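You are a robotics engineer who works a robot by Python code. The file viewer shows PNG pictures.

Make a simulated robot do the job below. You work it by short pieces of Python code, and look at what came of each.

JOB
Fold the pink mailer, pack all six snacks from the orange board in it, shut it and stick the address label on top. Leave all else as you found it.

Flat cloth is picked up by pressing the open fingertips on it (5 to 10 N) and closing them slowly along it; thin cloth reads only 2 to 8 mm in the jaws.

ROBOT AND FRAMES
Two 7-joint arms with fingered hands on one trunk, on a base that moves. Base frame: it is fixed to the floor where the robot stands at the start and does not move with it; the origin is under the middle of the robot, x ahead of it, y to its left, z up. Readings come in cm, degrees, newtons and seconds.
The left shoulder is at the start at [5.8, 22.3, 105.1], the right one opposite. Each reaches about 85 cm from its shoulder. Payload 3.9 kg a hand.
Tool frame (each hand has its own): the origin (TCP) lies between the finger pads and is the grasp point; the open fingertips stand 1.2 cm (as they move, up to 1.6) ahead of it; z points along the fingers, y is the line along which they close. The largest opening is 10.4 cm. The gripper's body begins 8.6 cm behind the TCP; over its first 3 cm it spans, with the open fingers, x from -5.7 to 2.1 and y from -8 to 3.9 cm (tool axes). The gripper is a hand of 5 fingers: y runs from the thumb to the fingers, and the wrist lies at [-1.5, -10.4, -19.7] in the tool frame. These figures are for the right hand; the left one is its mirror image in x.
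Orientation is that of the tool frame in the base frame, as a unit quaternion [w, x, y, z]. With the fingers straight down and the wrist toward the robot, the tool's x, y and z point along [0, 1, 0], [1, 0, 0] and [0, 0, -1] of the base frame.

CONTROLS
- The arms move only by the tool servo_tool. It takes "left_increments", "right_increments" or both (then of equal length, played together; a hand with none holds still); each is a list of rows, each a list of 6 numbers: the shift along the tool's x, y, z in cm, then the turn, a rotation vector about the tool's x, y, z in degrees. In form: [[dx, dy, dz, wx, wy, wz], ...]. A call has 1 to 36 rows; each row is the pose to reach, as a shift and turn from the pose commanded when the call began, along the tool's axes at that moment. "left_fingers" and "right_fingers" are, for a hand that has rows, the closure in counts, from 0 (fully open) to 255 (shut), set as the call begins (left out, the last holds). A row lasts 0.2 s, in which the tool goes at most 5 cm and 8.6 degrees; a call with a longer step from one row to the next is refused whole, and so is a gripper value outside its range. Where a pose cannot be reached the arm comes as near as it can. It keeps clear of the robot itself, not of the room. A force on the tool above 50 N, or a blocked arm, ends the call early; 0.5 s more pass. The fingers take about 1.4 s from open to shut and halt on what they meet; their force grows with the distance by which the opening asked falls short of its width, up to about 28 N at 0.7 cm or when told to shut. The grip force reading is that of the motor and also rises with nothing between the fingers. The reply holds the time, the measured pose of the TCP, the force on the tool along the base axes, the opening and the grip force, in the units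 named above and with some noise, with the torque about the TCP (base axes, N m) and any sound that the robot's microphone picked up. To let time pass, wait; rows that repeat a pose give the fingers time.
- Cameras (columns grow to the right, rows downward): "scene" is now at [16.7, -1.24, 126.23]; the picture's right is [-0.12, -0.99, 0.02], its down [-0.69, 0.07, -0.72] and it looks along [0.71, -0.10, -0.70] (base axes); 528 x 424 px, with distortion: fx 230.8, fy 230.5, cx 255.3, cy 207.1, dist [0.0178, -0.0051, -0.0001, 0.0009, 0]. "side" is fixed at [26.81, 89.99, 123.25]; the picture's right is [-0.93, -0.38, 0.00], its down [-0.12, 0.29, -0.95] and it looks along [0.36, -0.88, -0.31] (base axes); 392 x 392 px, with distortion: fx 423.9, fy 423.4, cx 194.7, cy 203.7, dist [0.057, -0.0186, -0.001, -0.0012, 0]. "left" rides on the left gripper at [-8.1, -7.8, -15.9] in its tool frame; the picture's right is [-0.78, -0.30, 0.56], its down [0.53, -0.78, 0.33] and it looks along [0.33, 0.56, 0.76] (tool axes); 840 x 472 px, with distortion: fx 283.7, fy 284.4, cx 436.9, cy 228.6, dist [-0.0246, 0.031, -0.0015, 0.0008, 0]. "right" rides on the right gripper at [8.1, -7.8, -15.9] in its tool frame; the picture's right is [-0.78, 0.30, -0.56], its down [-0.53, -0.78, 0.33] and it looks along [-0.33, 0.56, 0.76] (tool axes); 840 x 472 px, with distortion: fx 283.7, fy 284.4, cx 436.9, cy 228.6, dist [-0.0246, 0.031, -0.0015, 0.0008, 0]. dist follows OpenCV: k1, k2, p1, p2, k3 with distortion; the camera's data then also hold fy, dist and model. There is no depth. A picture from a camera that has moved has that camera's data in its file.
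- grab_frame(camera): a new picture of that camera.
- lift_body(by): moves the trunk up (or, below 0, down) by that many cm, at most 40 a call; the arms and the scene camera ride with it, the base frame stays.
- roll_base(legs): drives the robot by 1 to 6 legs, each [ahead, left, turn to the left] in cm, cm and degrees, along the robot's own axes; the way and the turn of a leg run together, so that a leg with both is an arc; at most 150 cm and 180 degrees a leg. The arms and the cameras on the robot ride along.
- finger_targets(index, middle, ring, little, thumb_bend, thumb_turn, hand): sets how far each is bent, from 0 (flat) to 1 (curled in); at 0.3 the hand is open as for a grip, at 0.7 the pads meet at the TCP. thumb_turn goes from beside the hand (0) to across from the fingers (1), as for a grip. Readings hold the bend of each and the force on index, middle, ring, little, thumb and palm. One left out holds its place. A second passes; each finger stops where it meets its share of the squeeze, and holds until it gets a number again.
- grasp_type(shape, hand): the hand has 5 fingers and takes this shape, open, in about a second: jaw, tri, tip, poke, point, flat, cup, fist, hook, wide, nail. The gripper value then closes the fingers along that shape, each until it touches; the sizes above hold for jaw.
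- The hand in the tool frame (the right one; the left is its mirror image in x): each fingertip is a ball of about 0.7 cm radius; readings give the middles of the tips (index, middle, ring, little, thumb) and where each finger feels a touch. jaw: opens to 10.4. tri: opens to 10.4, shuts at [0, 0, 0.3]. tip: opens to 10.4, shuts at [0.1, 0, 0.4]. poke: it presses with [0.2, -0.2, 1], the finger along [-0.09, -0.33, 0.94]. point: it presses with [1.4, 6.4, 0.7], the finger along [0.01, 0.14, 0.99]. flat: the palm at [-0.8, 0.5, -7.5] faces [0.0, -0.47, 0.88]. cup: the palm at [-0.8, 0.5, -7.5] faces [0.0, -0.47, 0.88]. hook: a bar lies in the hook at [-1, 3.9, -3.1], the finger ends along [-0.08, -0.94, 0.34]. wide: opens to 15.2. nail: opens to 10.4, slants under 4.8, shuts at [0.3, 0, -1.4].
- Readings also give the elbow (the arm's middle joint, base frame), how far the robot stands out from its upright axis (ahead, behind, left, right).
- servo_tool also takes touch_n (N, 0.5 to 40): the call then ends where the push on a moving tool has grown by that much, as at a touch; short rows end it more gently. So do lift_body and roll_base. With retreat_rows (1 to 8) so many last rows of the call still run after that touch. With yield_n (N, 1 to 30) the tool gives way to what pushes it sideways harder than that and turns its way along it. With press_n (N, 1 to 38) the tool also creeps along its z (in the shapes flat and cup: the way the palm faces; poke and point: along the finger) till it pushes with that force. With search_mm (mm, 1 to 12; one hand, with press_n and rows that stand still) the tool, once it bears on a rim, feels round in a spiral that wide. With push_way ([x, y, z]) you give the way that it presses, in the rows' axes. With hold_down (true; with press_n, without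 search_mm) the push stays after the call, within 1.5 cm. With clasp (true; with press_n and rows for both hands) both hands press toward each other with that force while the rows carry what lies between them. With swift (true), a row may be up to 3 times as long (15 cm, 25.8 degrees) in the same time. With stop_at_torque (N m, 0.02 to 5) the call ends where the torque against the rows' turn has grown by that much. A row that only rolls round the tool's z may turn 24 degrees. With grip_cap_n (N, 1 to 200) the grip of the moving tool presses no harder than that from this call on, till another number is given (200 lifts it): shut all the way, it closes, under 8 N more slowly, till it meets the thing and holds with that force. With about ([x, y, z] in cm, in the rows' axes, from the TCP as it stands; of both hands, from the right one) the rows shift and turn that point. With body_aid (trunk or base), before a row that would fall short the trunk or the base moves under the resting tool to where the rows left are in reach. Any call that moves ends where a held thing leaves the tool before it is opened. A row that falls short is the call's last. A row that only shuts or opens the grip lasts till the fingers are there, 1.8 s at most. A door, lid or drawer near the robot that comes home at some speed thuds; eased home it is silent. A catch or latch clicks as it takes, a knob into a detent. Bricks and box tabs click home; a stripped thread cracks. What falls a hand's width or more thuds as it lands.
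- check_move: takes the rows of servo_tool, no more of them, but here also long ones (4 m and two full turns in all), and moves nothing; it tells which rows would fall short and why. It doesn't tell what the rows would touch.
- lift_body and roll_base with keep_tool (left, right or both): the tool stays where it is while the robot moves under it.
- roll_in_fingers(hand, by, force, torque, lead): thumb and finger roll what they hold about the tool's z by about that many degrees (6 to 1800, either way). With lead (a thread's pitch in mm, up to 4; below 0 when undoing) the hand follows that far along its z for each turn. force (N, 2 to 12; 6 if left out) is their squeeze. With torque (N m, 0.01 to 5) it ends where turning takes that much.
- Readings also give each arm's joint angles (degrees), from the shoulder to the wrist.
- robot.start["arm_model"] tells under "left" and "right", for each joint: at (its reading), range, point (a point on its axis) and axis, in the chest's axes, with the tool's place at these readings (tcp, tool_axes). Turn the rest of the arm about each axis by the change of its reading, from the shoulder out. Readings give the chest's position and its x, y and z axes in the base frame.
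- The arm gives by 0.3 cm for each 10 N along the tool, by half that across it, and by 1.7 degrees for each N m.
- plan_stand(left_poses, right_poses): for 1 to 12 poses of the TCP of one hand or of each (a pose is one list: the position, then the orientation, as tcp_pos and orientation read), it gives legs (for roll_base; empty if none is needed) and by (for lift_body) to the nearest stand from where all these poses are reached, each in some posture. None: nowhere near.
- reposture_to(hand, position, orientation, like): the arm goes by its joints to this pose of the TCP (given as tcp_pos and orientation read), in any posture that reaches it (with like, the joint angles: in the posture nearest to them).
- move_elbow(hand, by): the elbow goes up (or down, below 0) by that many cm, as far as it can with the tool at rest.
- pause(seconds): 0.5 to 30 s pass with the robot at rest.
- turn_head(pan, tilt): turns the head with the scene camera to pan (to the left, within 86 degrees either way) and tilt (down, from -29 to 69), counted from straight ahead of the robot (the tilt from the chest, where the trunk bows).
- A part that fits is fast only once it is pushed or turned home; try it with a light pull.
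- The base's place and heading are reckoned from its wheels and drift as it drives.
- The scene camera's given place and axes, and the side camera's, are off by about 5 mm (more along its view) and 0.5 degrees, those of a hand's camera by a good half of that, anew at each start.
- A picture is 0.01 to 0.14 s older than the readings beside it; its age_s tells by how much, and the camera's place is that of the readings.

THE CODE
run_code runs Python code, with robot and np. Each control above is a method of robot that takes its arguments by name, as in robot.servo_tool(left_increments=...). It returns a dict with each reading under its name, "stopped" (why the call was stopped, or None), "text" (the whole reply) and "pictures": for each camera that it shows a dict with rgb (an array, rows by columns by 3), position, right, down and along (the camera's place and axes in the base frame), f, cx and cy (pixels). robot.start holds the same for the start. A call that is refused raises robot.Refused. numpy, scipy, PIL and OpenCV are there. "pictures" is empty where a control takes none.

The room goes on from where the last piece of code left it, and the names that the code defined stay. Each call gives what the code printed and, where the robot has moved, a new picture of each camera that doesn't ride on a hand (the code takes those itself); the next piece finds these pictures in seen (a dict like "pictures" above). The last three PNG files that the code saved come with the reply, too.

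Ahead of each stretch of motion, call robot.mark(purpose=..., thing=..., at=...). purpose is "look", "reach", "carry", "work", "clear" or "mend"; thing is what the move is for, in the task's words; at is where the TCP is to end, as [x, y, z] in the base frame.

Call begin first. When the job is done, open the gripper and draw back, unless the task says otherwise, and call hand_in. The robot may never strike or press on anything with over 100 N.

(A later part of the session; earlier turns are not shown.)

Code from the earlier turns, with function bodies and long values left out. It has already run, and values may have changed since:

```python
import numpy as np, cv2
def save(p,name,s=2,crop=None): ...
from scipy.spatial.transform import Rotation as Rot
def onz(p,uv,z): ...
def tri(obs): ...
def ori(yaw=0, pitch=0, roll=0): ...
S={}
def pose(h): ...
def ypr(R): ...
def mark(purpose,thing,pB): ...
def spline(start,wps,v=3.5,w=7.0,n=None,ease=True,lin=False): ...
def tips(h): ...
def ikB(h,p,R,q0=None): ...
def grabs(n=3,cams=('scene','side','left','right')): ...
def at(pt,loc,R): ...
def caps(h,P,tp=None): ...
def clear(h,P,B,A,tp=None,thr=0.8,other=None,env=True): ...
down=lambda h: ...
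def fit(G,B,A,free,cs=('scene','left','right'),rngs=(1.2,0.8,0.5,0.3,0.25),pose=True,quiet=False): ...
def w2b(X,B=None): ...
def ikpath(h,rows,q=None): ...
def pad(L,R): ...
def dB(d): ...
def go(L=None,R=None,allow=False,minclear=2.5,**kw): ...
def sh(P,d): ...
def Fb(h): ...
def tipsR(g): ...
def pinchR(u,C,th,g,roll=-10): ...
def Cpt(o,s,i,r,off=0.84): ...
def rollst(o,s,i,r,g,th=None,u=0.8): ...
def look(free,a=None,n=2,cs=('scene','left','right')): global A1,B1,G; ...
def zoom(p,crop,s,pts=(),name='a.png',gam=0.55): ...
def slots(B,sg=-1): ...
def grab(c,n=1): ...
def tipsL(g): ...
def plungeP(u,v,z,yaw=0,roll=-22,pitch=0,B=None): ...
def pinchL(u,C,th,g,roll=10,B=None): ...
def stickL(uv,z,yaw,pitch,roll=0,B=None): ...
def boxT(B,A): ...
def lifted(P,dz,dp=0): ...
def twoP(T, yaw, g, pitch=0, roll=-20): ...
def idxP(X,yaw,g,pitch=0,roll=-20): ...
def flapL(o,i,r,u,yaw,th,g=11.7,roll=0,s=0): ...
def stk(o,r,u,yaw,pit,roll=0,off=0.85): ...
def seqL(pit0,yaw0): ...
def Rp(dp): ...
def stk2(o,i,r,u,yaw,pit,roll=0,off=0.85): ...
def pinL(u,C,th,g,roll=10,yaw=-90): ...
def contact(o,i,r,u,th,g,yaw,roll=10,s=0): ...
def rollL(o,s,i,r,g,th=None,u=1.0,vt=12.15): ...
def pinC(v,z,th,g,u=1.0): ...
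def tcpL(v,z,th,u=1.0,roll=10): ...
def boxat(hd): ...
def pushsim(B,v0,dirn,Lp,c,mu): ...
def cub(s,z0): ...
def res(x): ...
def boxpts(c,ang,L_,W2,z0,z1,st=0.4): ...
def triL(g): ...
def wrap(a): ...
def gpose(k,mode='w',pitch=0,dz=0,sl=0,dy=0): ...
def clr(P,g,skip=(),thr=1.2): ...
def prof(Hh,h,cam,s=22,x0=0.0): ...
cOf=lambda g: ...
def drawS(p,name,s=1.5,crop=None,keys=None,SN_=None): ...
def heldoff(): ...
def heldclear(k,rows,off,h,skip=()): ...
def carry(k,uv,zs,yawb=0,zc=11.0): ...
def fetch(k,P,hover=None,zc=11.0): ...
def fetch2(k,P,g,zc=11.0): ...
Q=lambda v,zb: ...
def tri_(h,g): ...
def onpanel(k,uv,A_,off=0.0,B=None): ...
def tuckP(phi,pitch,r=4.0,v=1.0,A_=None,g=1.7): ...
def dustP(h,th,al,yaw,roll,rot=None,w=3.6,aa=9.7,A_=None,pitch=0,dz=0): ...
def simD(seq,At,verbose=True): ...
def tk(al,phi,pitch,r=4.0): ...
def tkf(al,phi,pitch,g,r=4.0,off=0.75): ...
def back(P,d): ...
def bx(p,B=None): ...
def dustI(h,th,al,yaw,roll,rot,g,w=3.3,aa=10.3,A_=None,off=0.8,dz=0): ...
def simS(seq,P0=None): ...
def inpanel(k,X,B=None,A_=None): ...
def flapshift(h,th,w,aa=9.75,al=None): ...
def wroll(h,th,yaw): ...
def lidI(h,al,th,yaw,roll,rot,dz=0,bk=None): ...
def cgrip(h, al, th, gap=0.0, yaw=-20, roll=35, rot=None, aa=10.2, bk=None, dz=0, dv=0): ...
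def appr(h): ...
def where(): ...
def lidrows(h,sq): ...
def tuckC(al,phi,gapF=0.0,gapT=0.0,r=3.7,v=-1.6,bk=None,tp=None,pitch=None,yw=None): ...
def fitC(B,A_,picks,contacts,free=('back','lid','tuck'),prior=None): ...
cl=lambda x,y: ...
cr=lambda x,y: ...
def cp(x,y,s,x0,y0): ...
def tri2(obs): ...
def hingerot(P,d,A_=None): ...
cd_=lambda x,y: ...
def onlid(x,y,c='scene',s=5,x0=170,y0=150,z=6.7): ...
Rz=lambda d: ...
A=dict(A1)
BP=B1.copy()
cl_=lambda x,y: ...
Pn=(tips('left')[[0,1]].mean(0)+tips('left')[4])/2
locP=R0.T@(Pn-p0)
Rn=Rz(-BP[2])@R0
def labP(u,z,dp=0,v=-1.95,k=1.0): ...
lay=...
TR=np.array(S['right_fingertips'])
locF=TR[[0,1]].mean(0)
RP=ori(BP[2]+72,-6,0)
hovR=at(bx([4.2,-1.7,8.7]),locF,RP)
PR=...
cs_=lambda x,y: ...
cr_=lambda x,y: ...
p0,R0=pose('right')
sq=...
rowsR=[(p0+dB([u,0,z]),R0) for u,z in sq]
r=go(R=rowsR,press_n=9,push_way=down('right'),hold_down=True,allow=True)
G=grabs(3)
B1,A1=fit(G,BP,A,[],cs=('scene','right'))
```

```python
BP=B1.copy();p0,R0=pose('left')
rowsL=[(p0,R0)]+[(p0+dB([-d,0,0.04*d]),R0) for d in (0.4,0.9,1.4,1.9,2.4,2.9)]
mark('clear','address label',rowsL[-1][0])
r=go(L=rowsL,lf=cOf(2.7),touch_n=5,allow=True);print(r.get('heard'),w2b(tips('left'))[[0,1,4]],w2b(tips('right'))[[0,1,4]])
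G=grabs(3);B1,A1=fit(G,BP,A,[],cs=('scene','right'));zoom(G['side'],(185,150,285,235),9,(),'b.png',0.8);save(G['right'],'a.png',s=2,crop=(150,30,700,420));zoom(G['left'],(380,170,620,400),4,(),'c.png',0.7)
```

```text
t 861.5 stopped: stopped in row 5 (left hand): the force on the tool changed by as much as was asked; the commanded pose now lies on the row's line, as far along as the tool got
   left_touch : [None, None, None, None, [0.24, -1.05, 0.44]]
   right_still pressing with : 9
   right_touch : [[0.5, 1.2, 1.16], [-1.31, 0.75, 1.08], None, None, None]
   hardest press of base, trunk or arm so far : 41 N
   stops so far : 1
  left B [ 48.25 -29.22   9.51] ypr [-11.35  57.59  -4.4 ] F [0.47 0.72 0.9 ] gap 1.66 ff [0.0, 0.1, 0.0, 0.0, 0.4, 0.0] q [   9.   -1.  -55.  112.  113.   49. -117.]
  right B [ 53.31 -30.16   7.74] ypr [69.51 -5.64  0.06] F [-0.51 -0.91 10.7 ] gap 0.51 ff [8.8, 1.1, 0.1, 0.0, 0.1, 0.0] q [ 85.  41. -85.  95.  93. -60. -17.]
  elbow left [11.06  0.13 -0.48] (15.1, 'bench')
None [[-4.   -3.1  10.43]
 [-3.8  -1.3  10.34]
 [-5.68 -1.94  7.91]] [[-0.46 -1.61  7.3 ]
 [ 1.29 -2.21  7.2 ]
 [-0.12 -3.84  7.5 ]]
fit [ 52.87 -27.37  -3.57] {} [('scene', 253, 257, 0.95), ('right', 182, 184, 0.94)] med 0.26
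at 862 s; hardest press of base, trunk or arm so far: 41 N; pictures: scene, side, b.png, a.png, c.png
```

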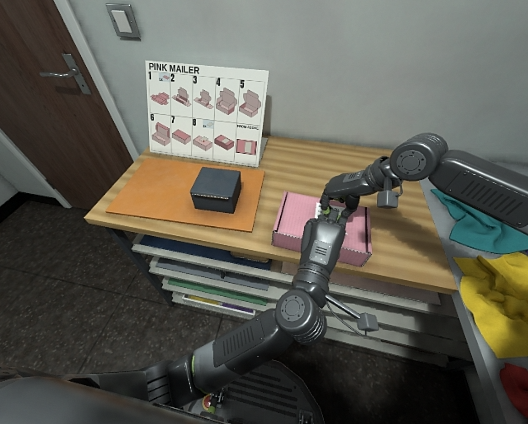

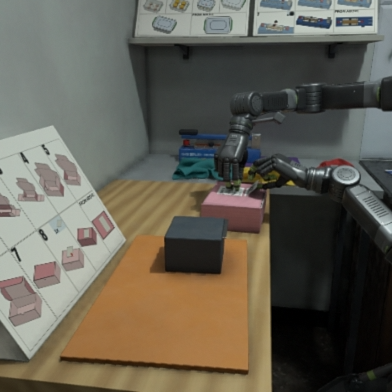

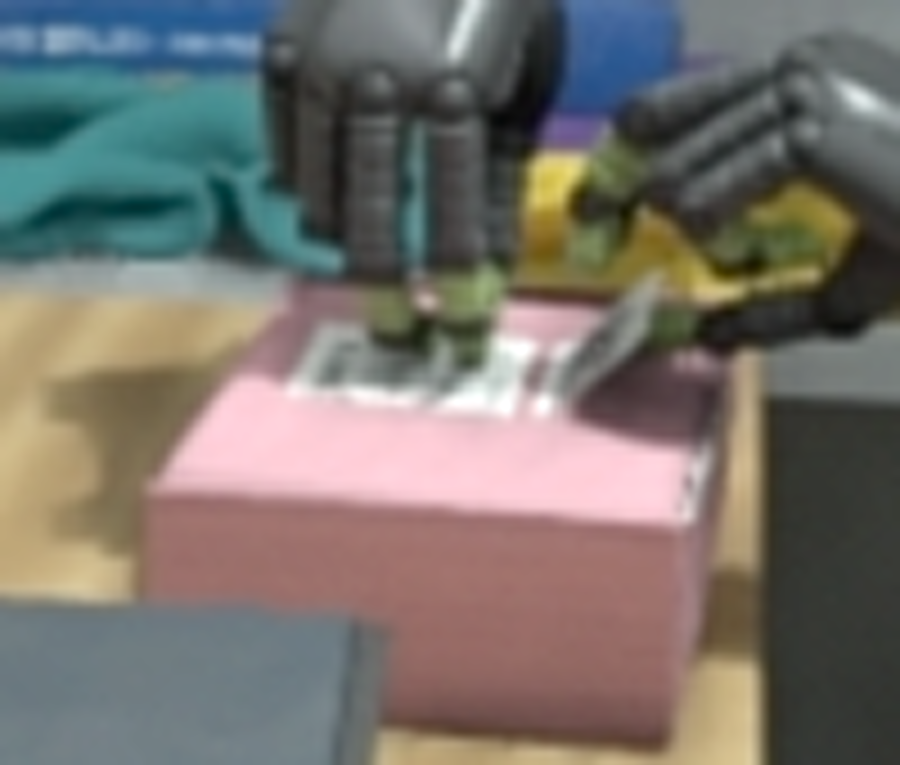

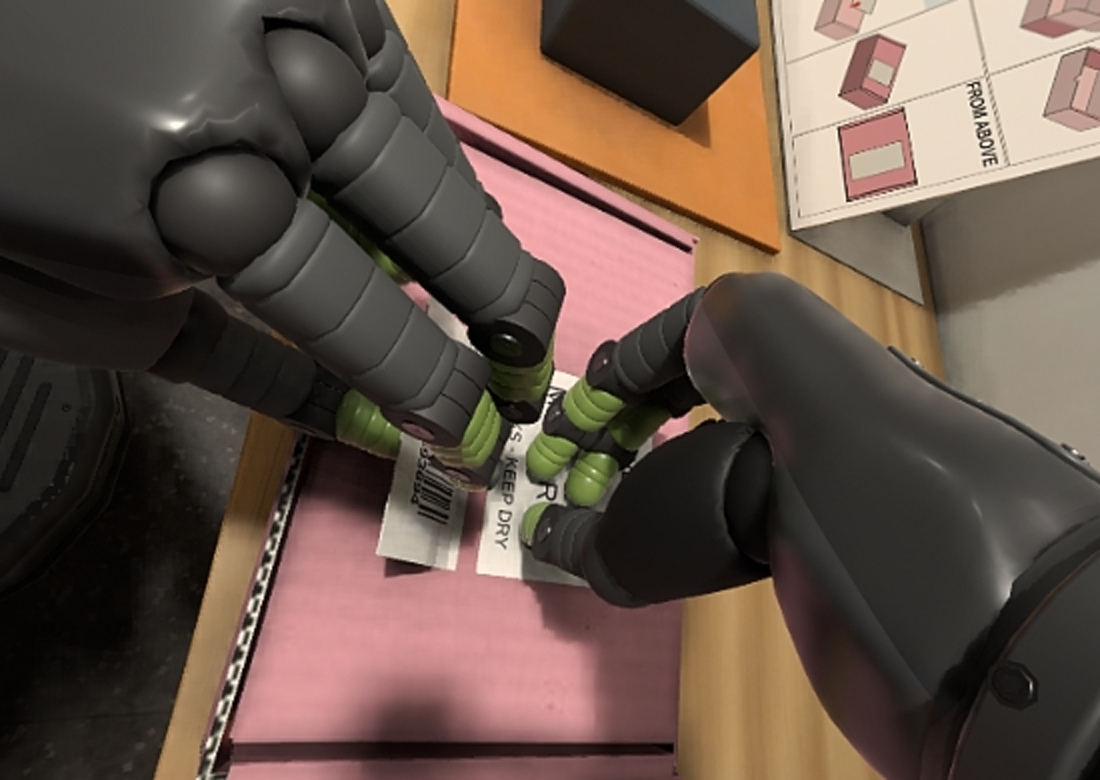

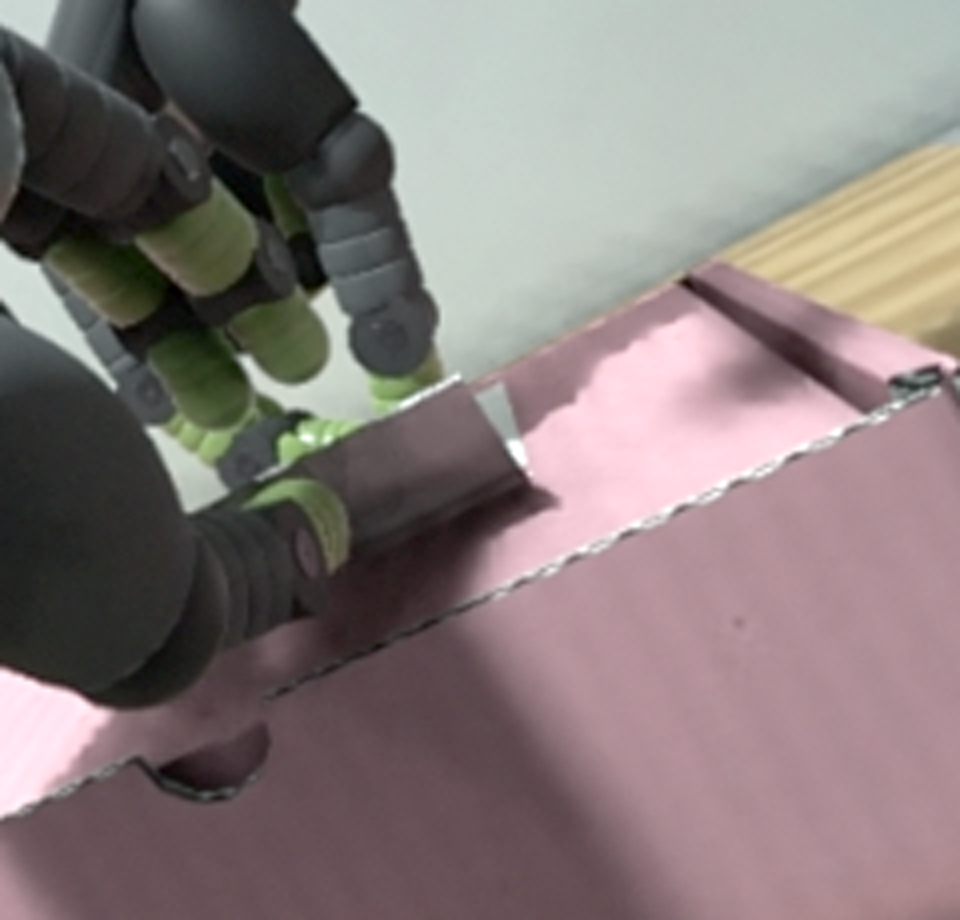

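```python
BP=B1.copy()
cr_=lambda x,y:(G['right'],cp(x,y,2,150,30));cl_=lambda x,y:(G['left'],cp(x,y,4,380,170))
X,e=tri([cr_(376,553),cl_(459,375)]);print('NR',w2b(X),e)
for nm,x in (('kink',(440,566)),('gap0',(457,570)),('gap1',(478,573))): print(nm,w2b(onz(*cr_(*x),6.55)[0]))
print('FR',w2b(onz(*cl_(503,382),6.75)[0]))
zoom(G['right'],(325,255,425,330),10,(),'a.png',0.9);zoom(G['left'],(430,250,530,325),10,(),'b.png',0.7)
p0,R0=pose('left');TL=np.array(S['left_fingertips']);th=tips('left')[4];print(w2b(th),TL)
cpt=th+dB([0.7*np.sin(np.radians(41)),0,0.7*np.cos(np.radians(41))]);CR=caps('right',pose('right'))
def rollL(d,pull=0,dz=0):
    Rr=Rot.from_rotvec(dB([0,1,0])*np.radians(d)).as_matrix();return (cpt+Rr@(p0-cpt)+dB([-pull,0,dz]),Rr@R0)
for d in (10,20,30,40,50):
    P=rollL(d,0.3);q,ep,er,pt=ikB('left',*P);print(d,ypr(P[1]).round(),w2b(P[0]+TL@P[1].T)[[0,1,4]].round(1).tolist(),np.round(q),round(ep,1),{k_:v_ for k_,v_ in clear('left',P,BP,A,thr=0.8,other=CR).items() if 'label' not in k_})
```

```text
NR [-5.37 -5.56  8.98] [0.1, 0.1]
kink [-2.85 -5.49  6.55]
gap0 [-2.29 -5.53  6.55]
gap1 [-1.58 -5.52  6.55]
FR [ 4.1  -5.48  6.75]
[-5.26 -2.    7.91] [[-0.93  1.29  0.44]
 [ 0.88  1.29  0.35]
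 [ 2.49 -0.67 -5.63]
 [ 3.69 -0.77 -6.24]
 [ 0.15 -1.76  0.2 ]]
10 [-10.  48.  -6.] [[-3.5, -3.1, 10.2], [-3.4, -1.3, 10.1], [-5.6, -2.0, 8.0]] [  10.   -5.  -53.  115.  128.   57. -130.] 0.0 {'lid:thumb2': 0.34}
20 [-9. 38. -7.] [[-3.3, -3.1, 9.9], [-3.1, -1.3, 9.7], [-5.7, -2.0, 8.1]] [  13.   -9.  -50.  116.  140.   67. -139.] 0.0 {'lid:thumb2': 0.43, 'H:palm:middle1': 1.58, 'H:palm:middle2': 1.73, 'H:index1:middle1': 1.86, 'H:thumb1:index2': 1.87, 'H:thumb1:index1': 1.89}
30 [-8. 28. -8.] [[-3.0, -3.1, 9.5], [-2.9, -1.3, 9.4], [-5.8, -2.0, 8.2]] [  17.  -13.  -46.  116.  148.   77. -146.] 0.0 {'lid:thumb2': 0.54, 'H:palm:middle1': 0.99, 'H:index1:middle1': 1.04, 'H:palm:middle2': 1.14, 'H:thumb1:index1': 1.18, 'H:index1:middle2': 1.19, 'H:thumb1:index2': 1.33}
40 [-7. 18. -8.] [[-2.9, -3.1, 9.2], [-2.8, -1.3, 9.0], [-5.8, -2.0, 8.3]] [  21.  -18.  -41.  113.  154.   87. -150.] 0.0 {'H:index1:middle1': 0.41, 'H:palm:middle1': 0.51, 'H:index1:middle2': 0.56, 'lid:thumb2': 0.66, 'H:thumb1:index1': 0.66, 'H:thumb1:index2': 0.81, 'H:index1:ring1': 0.97}
50 [-5.  7. -9.] [[-2.8, -3.1, 8.8], [-2.7, -1.3, 8.6], [-5.8, -2.0, 8.5]] [  25.  -22.  -36.  109.  159.   97. -152.] 0.0 {'H:index1:middle1': -0.0, 'H:cam:cam': 0.03, 'H:index1:middle2': 0.18, 'H:index1:ring1': 0.35, 'H:thumb1:index1': 0.37, 'H:index1:ring2': 0.5, 'H:thumb1:index2': 0.52}
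at 862 s; hardest press of base, trunk or arm so far: 41 N; pictures: a.png, b.png
```

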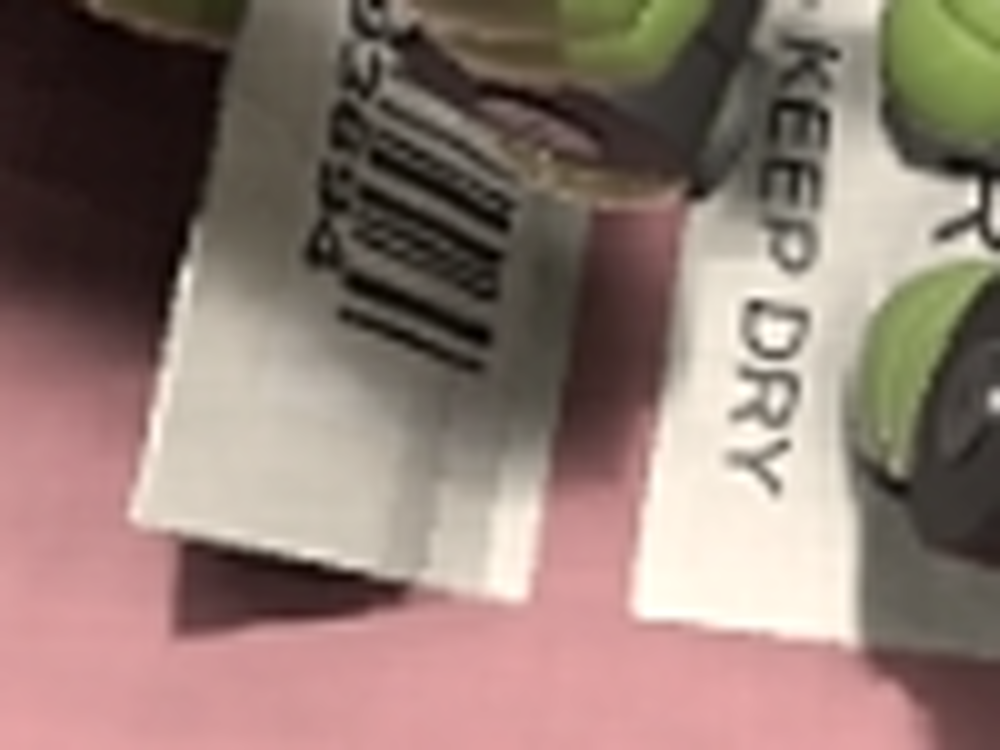

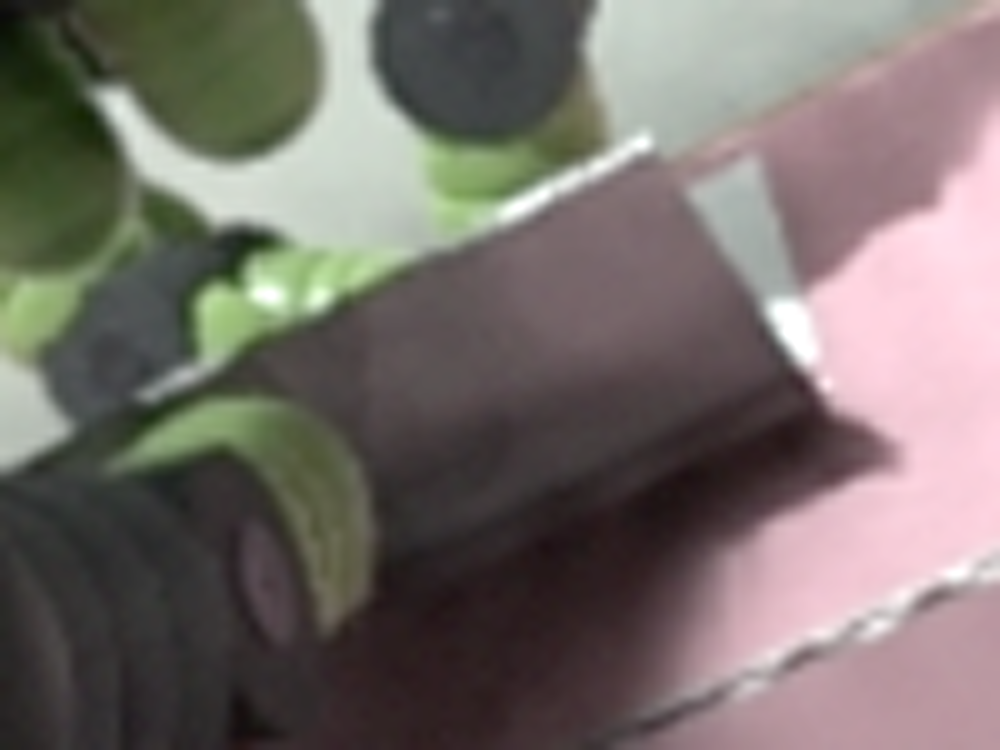

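```python
rowsL=[rollL(d,pl) for d,pl in ((4,0.0),(11,0.1),(18,0.2),(25,0.35),(30,0.5),(33,0.7))]
print([{k_:v_ for k_,v_ in clear('left',P,BP,A,thr=0.5,other=CR).items() if 'label' not in k_ and v_<1.2} for P in rowsL[-2:]])
mark('clear','address label',rowsL[-1][0])
r=go(L=rowsL,touch_n=5,allow=True);print(r.get('heard'),w2b(tips('left'))[[0,1,4]],w2b(tips('right'))[[0,1,4]],S['left_fingertips'])
G=grabs(3);B1,A1=fit(G,BP,A,[],cs=('scene','right'));zoom(G['side'],(185,150,285,235),9,(),'b.png',0.8);save(G['right'],'a.png',s=2,crop=(150,30,700,420));zoom(G['left'],(380,170,620,400),4,(),'c.png',0.7)
```

```text
[{'H:palm:middle1': 1.15}, {'H:index1:middle1': 1.17, 'H:palm:middle1': 1.19}]
t 864.0 stopped: None
   right_still pressing with : 9
   right_touch : [[0.47, 1.16, 1.15], [-1.26, 0.88, 1.19], None, None, None]
   hardest press of base, trunk or arm so far : 41 N
   stops so far : 1
  left B [ 48.1  -29.2    9.17] ypr [-7.99 24.58 -8.11] F [-0.09  1.45  0.1 ] gap 1.17 ff [0.0, 0.0, 0.0, 0.0, 0.1, 0.1] q [  30.   -4.  -54.  116.  158.   88. -132.]
  right B [ 53.46 -30.12   7.75] ypr [69.63 -5.63 -0.05] F [-1.14  1.79  8.9 ] gap 0.51 ff [3.4, 5.6, 0.0, 0.0, 0.1, 0.1] q [ 85.  41. -85.  95.  93. -60. -17.]
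  elbow left [22.46 -1.27  3.42] (14.5, 'bench')
None [[-3.37 -3.12  9.44]
 [-3.27 -1.32  9.26]
 [-5.77 -2.19  8.27]] [[ 0.29 -1.45  7.26]
 [ 1.86 -2.09  7.21]
 [ 0.48 -3.75  7.51]] [[-0.93, 1.29, 0.44], [0.88, 1.29, 0.35], [2.49, -0.67, -5.63], [3.69, -0.77, -6.24], [-0.03, -1.39, 0.37]]
fit [ 52.88 -27.34  -3.72] {} [('scene', 169, 169, 0.98), ('right', 150, 151, 0.94)] med 0.3
at 864 s; hardest press of base, trunk or arm so far: 41 N; pictures: scene, side, b.png, a.png, c.png
```

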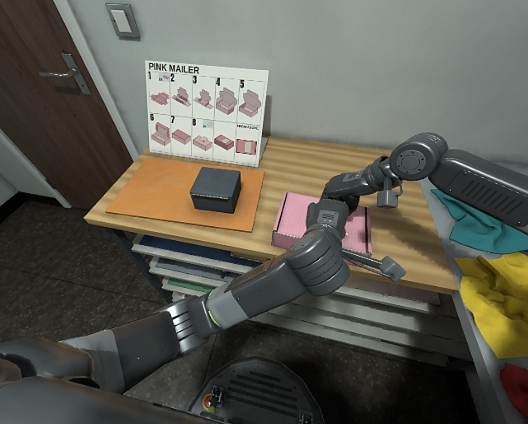

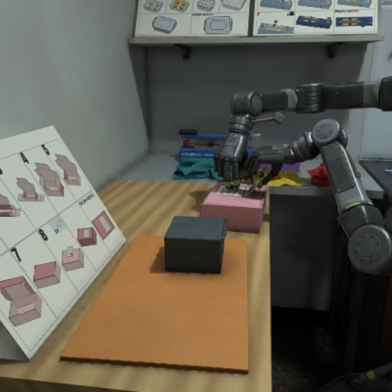

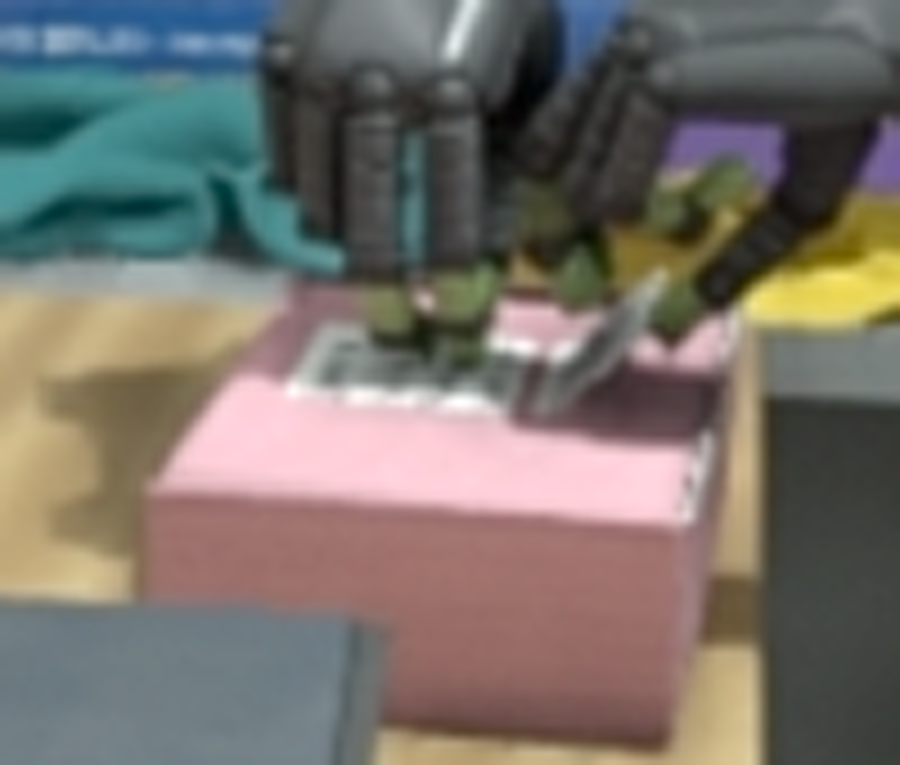

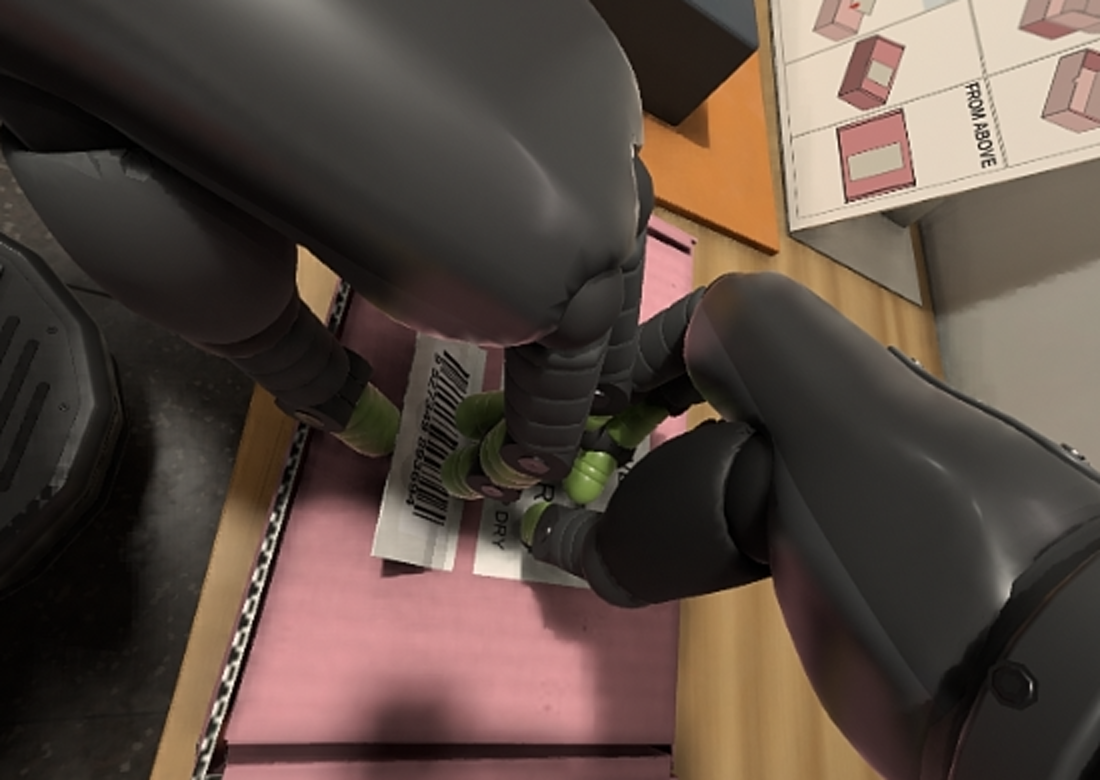

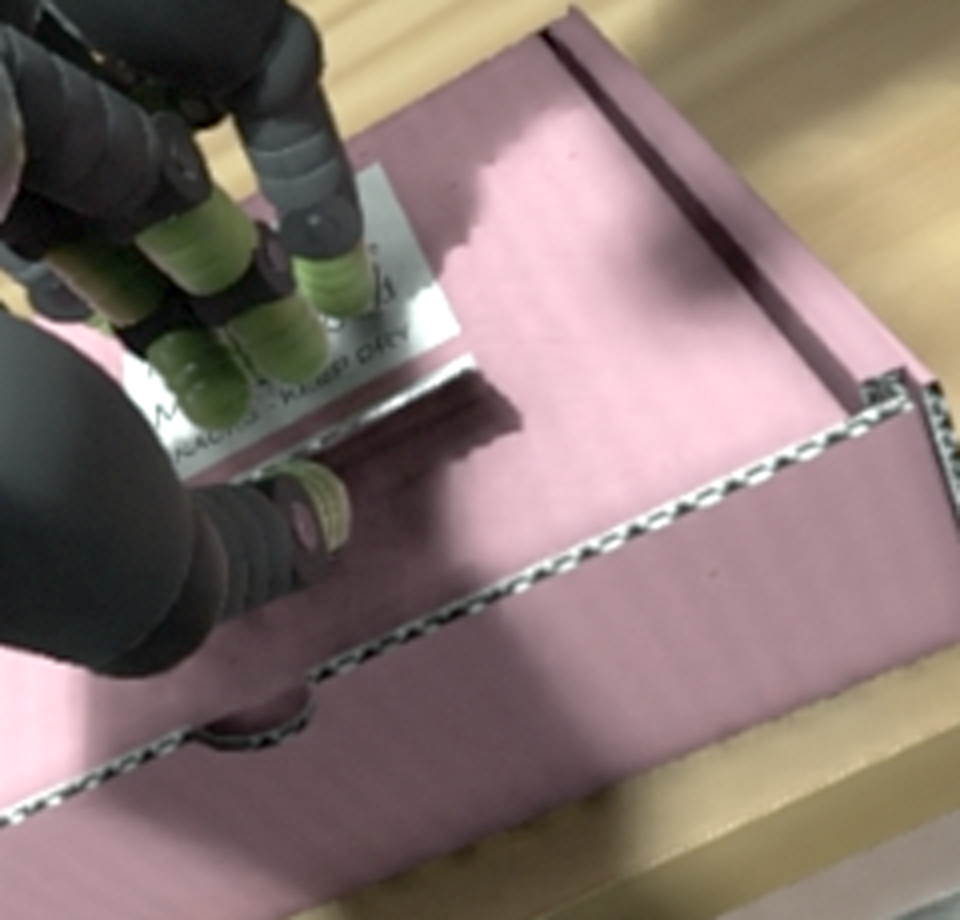

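```python
BP=B1.copy();p0,R0=pose('left')
rowsL=[(p0+dB([-d,0.1*d,z]),R0) for d,z in ((0.45,0.05),(0.9,0.15),(1.35,0.35),(1.75,0.6),(2.15,0.9),(2.5,1.2))]
mark('clear','address label',rowsL[-1][0])
r=go(L=rowsL,touch_n=4,allow=True);print(r.get('heard'),w2b(tips('left'))[[0,1,4]],w2b(tips('right'))[[0,1,4]])
G=grabs(3);B1,A1=fit(G,BP,A,[],cs=('scene','right'));zoom(G['side'],(185,150,285,235),9,(),'b.png',0.8);save(G['right'],'a.png',s=2,crop=(150,30,700,420));zoom(G['left'],(380,130,620,360),4,(),'c.png',0.7)
```

```text
t 865.7 stopped: None
   right_still pressing with : 9
   right_touch : [[0.51, 1.2, 1.2], [-1.35, 0.79, 1.27], None, None, None]
   hardest press of base, trunk or arm so far : 41 N
   stops so far : 1
  left B [ 45.68 -28.77  10.36] ypr [-7.99 24.58 -8.11] F [ 0.01  0.51 -0.7 ] gap 1.17 ff [0.0, 0.0, 0.0, 0.0, 0.1, 0.1] q [  34.   -1.  -60.  120.  160.   95. -126.]
  right B [ 53.47 -30.12   7.77] ypr [69.51 -5.64  0.06] F [-0.79  0.58  8.9 ] gap 0.48 ff [7.8, 1.3, 0.1, 0.1, 0.0, 0.0] q [ 85.  41. -85.  95.  93. -60. -17.]
  elbow left [24.29  0.6   4.95] (12.6, 'bench')
None [[-5.81 -2.9  10.63]
 [-5.71 -1.1  10.45]
 [-8.21 -1.97  9.46]] [[ 0.17 -1.48  7.35]
 [ 1.86 -2.11  7.23]
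 [ 0.49 -3.77  7.53]]
fit [ 52.98 -27.4   -3.62] {} [('scene', 216, 218, 0.95), ('right', 178, 179, 0.95)] med 0.3
at 866 s; hardest press of base, trunk or arm so far: 41 N; pictures: scene, side, b.png, a.png, c.png
```

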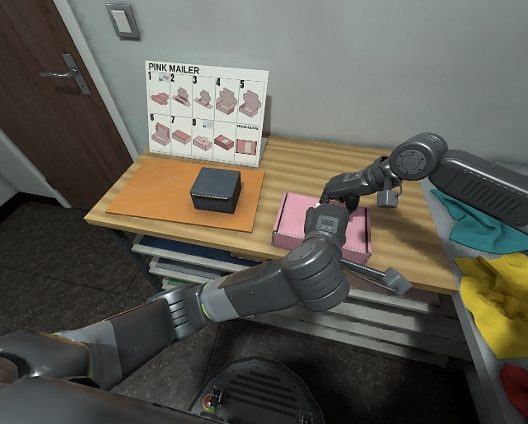

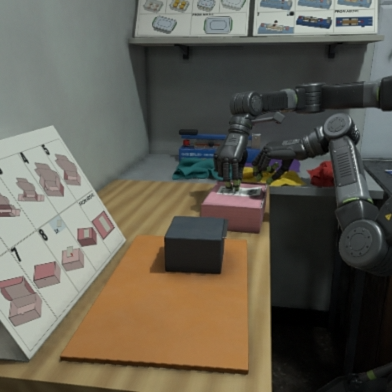

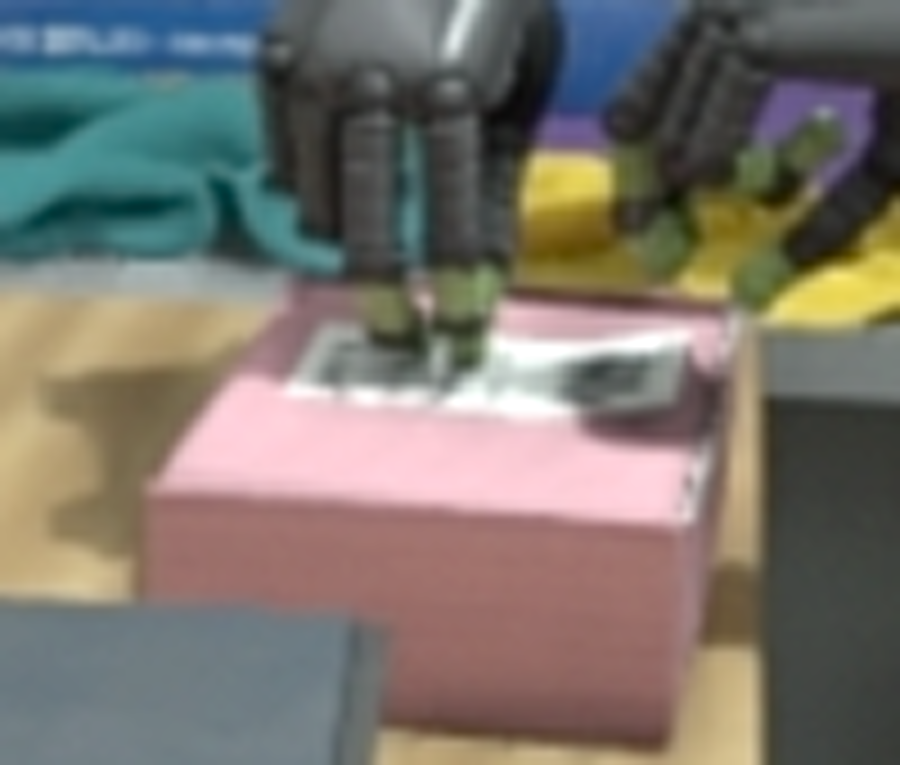

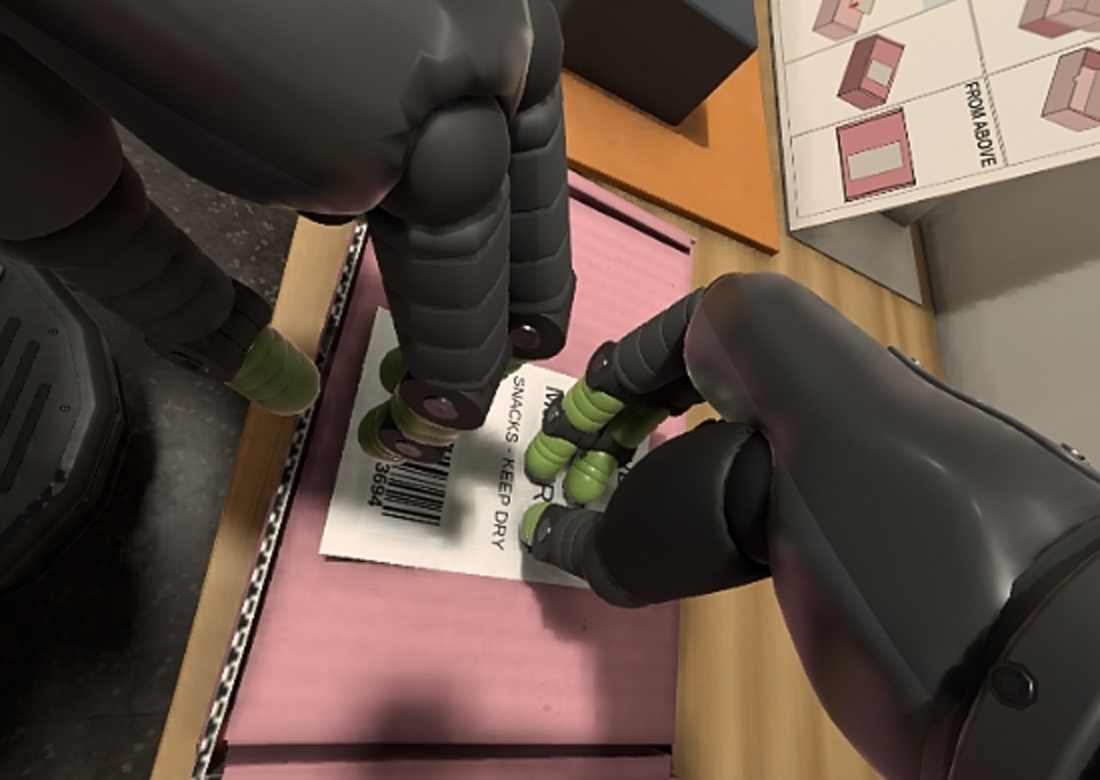

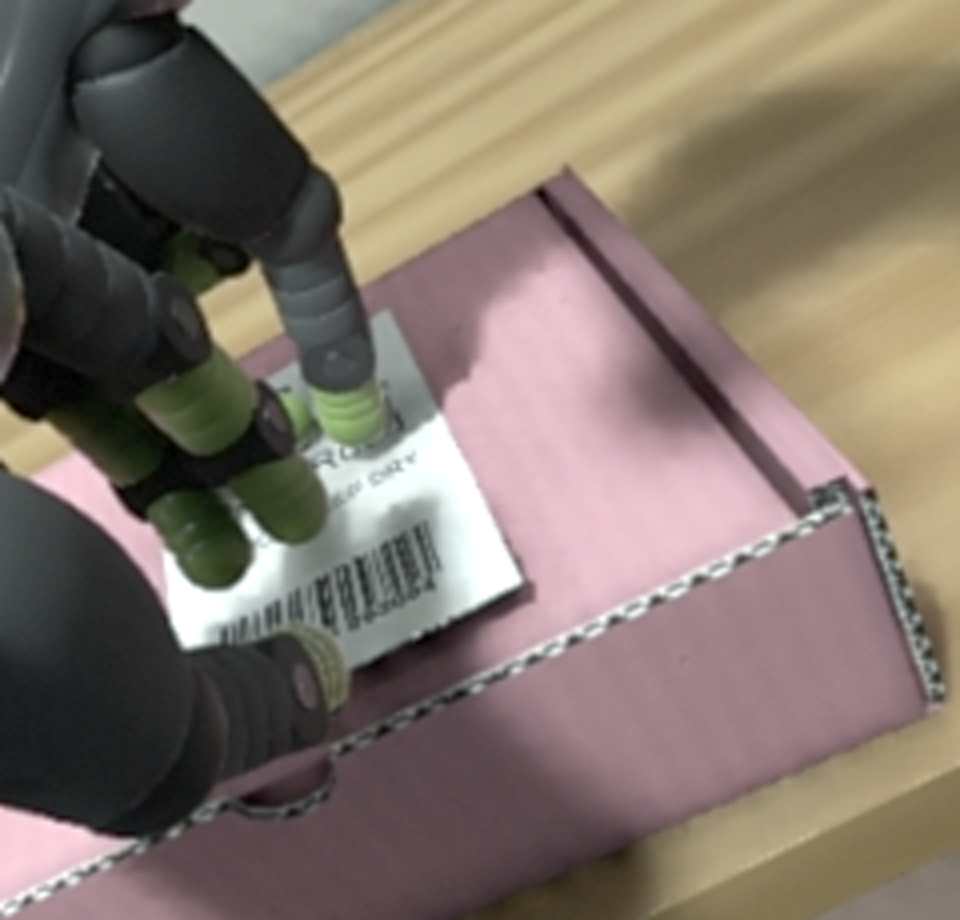

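```python
BP=B1.copy();p0,R0=pose('left');midL=(np.array([42.5,-19.5,13.3]),ori(-16,48,-3))
rowsL=spline(pose('left'),[(p0+[-1.4,1.6,1.5],ori(-10,31,-7)),midL],v=3.5)
CR=caps('right',pose('right'))
for P,(q,ep,er,pts) in zip(rowsL,ikpath('left',rowsL)): print(P[0].round(1),np.round(q),round(ep,1),{k_:v_ for k_,v_ in clear('left',P,BP,A,thr=1.0,other=CR).items() if 'label' not in k_})
mark('clear','address label',midL[0])
r=go(L=rowsL,allow=True)
G=grabs(3);save(G['right'],'a.png',s=2,crop=(150,30,700,420))
cr_=lambda x,y:(G['right'],cp(x,y,2,150,30));print(w2b(tips('right'))[[0,1,4]],w2b(onz(*cr_(319,553),7.2)[0]))
```

```text
[ 44.9 -28.1  11.2] [  32.   -0.  -61.  124.  157.   94. -128.] 0.0 {}
[ 43.9 -26.3  12.2] [  30.    4.  -63.  129.  152.   91. -128.] 0.0 {}
[ 43.1 -23.9  12.9] [  28.   11.  -64.  134.  148.   86. -127.] 0.0 {}
[ 42.6 -21.   13.3] [  26.   20.  -65.  139.  144.   79. -125.] 0.0 {}
[ 42.5 -19.5  13.3] [  25.   24.  -65.  140.  142.   75. -122.] 0.0 {}
t 867.2 stopped: None
   right_still pressing with : 9
   right_touch : [[0.5, 1.17, 1.15], [-1.27, 0.81, 1.19], None, None, None]
   hardest press of base, trunk or arm so far : 41 N
   stops so far : 1
  left B [ 42.48 -19.55  13.32] ypr [-15.99  48.11  -2.95] F [ 0.2  -0.97  0.3 ] gap 1.17 ff [0.0, 0.0, 0.0, 0.0, 0.0, 0.1] q [  28.   26.  -68.  141.  142.   77. -119.]
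  right B [ 53.45 -29.98   7.79] ypr [69.51 -5.64  0.06] F [0.01 1.43 8.3 ] gap 0.43 ff [4.1, 3.6, 0.0, 0.0, 0.1, 0.1] q [ 85.  41. -85.  95.  93. -60. -17.]
  elbow left [20.07 15.12  4.91] (16.9, 'bench')
[[ 0.04 -1.3   7.37]
 [ 1.79 -1.79  7.23]
 [ 0.35 -3.59  7.55]] [-6.35 -5.73  7.2 ]
at 867 s; hardest press of base, trunk or arm so far: 41 N; pictures: scene, side, a.png
```

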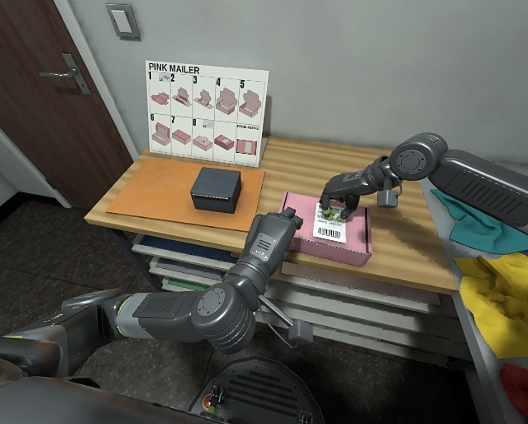

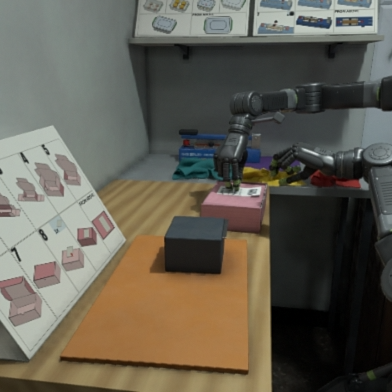

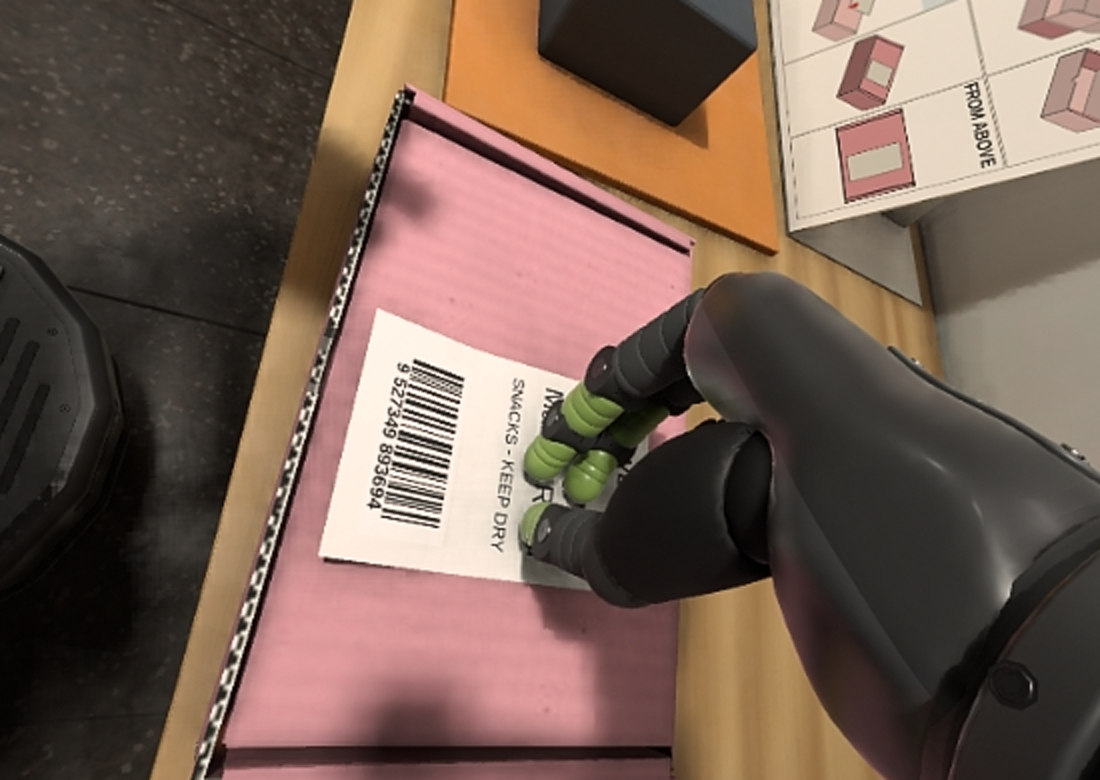

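```python
p0,R0=pose('right');i0=w2b(tips('right')[0])
path=[(-2.0,-2.7),(-4.6,-4.1),(-5.5,-3.3),(-5.5,0.1),(-4.6,1.0),(2.3,1.0),(3.2,0.2),(3.2,-3.1),(2.4,-3.9),(0.3,-4.0)]
rowsR=spline((p0,R0),[(p0+dB([u-i0[0],v-i0[1],0.03*(u-i0[0])]),R0) for u,v in path],v=0.95)
print(len(rowsR));CL=caps('left',pose('left'))
print(min([min(list(({k_:v_ for k_,v_ in clear('right',P,BP,A,other=CL).items() if k_[0]=='H'}).values())+[9]) for P in rowsR]))
mark('work','address label',rowsR[-1][0])
r=go(R=rowsR,press_n=7,push_way=down('right'),allow=True);print(w2b(tips('right'))[[0,1,4]],r.get('heard'))
G=grabs(3);B1,A1=fit(G,BP,A,['lid'],cs=('scene','right'));save(G['right'],'a.png',s=2,crop=(150,30,700,420));zoom(G['side'],(185,150,285,235),9,(),'b.png',0.8);save(G['left'],'c.png',s=2,crop=(380,80,840,400))
```

```text
29
9
t 873.5 stopped: None
   right_touch : [[0.46, 0.96, 1.12], [-1.22, 0.72, 1.09], None, None, None]
   hardest press of base, trunk or arm so far : 41 N
   stops so far : 1
  left B [ 42.47 -19.58  13.29] ypr [-15.95  48.03  -2.88] F [ 0.21 -0.46  0.8 ] gap 1.17 ff [0.1, 0.0, 0.0, 0.0, 0.1, 0.0] q [  28.   26.  -68.  141.  142.   77. -119.]
  right B [ 53.54 -32.83   7.6 ] ypr [69.39 -5.87  0.04] F [0.16 0.27 5.1 ] gap 0.49 ff [3.2, 1.7, 0.0, 0.1, 0.1, 0.0] q [ 81.  44. -81.  95.  93. -63. -21.]
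  elbow right [ 31.17 -63.37  27.5 ] (18.1, 'grey')
[[ 0.37 -4.43  7.18]
 [ 2.13 -4.71  7.24]
 [ 0.62 -6.43  7.37]] None
fit [ 52.96 -27.37  -3.52] {'lid': 86.4} [('scene', 209, 212, 0.97), ('right', 305, 305, 0.98)] med 0.15
at 874 s; hardest press of base, trunk or arm so far: 41 N; pictures: scene, side, a.png, b.png, c.png
```

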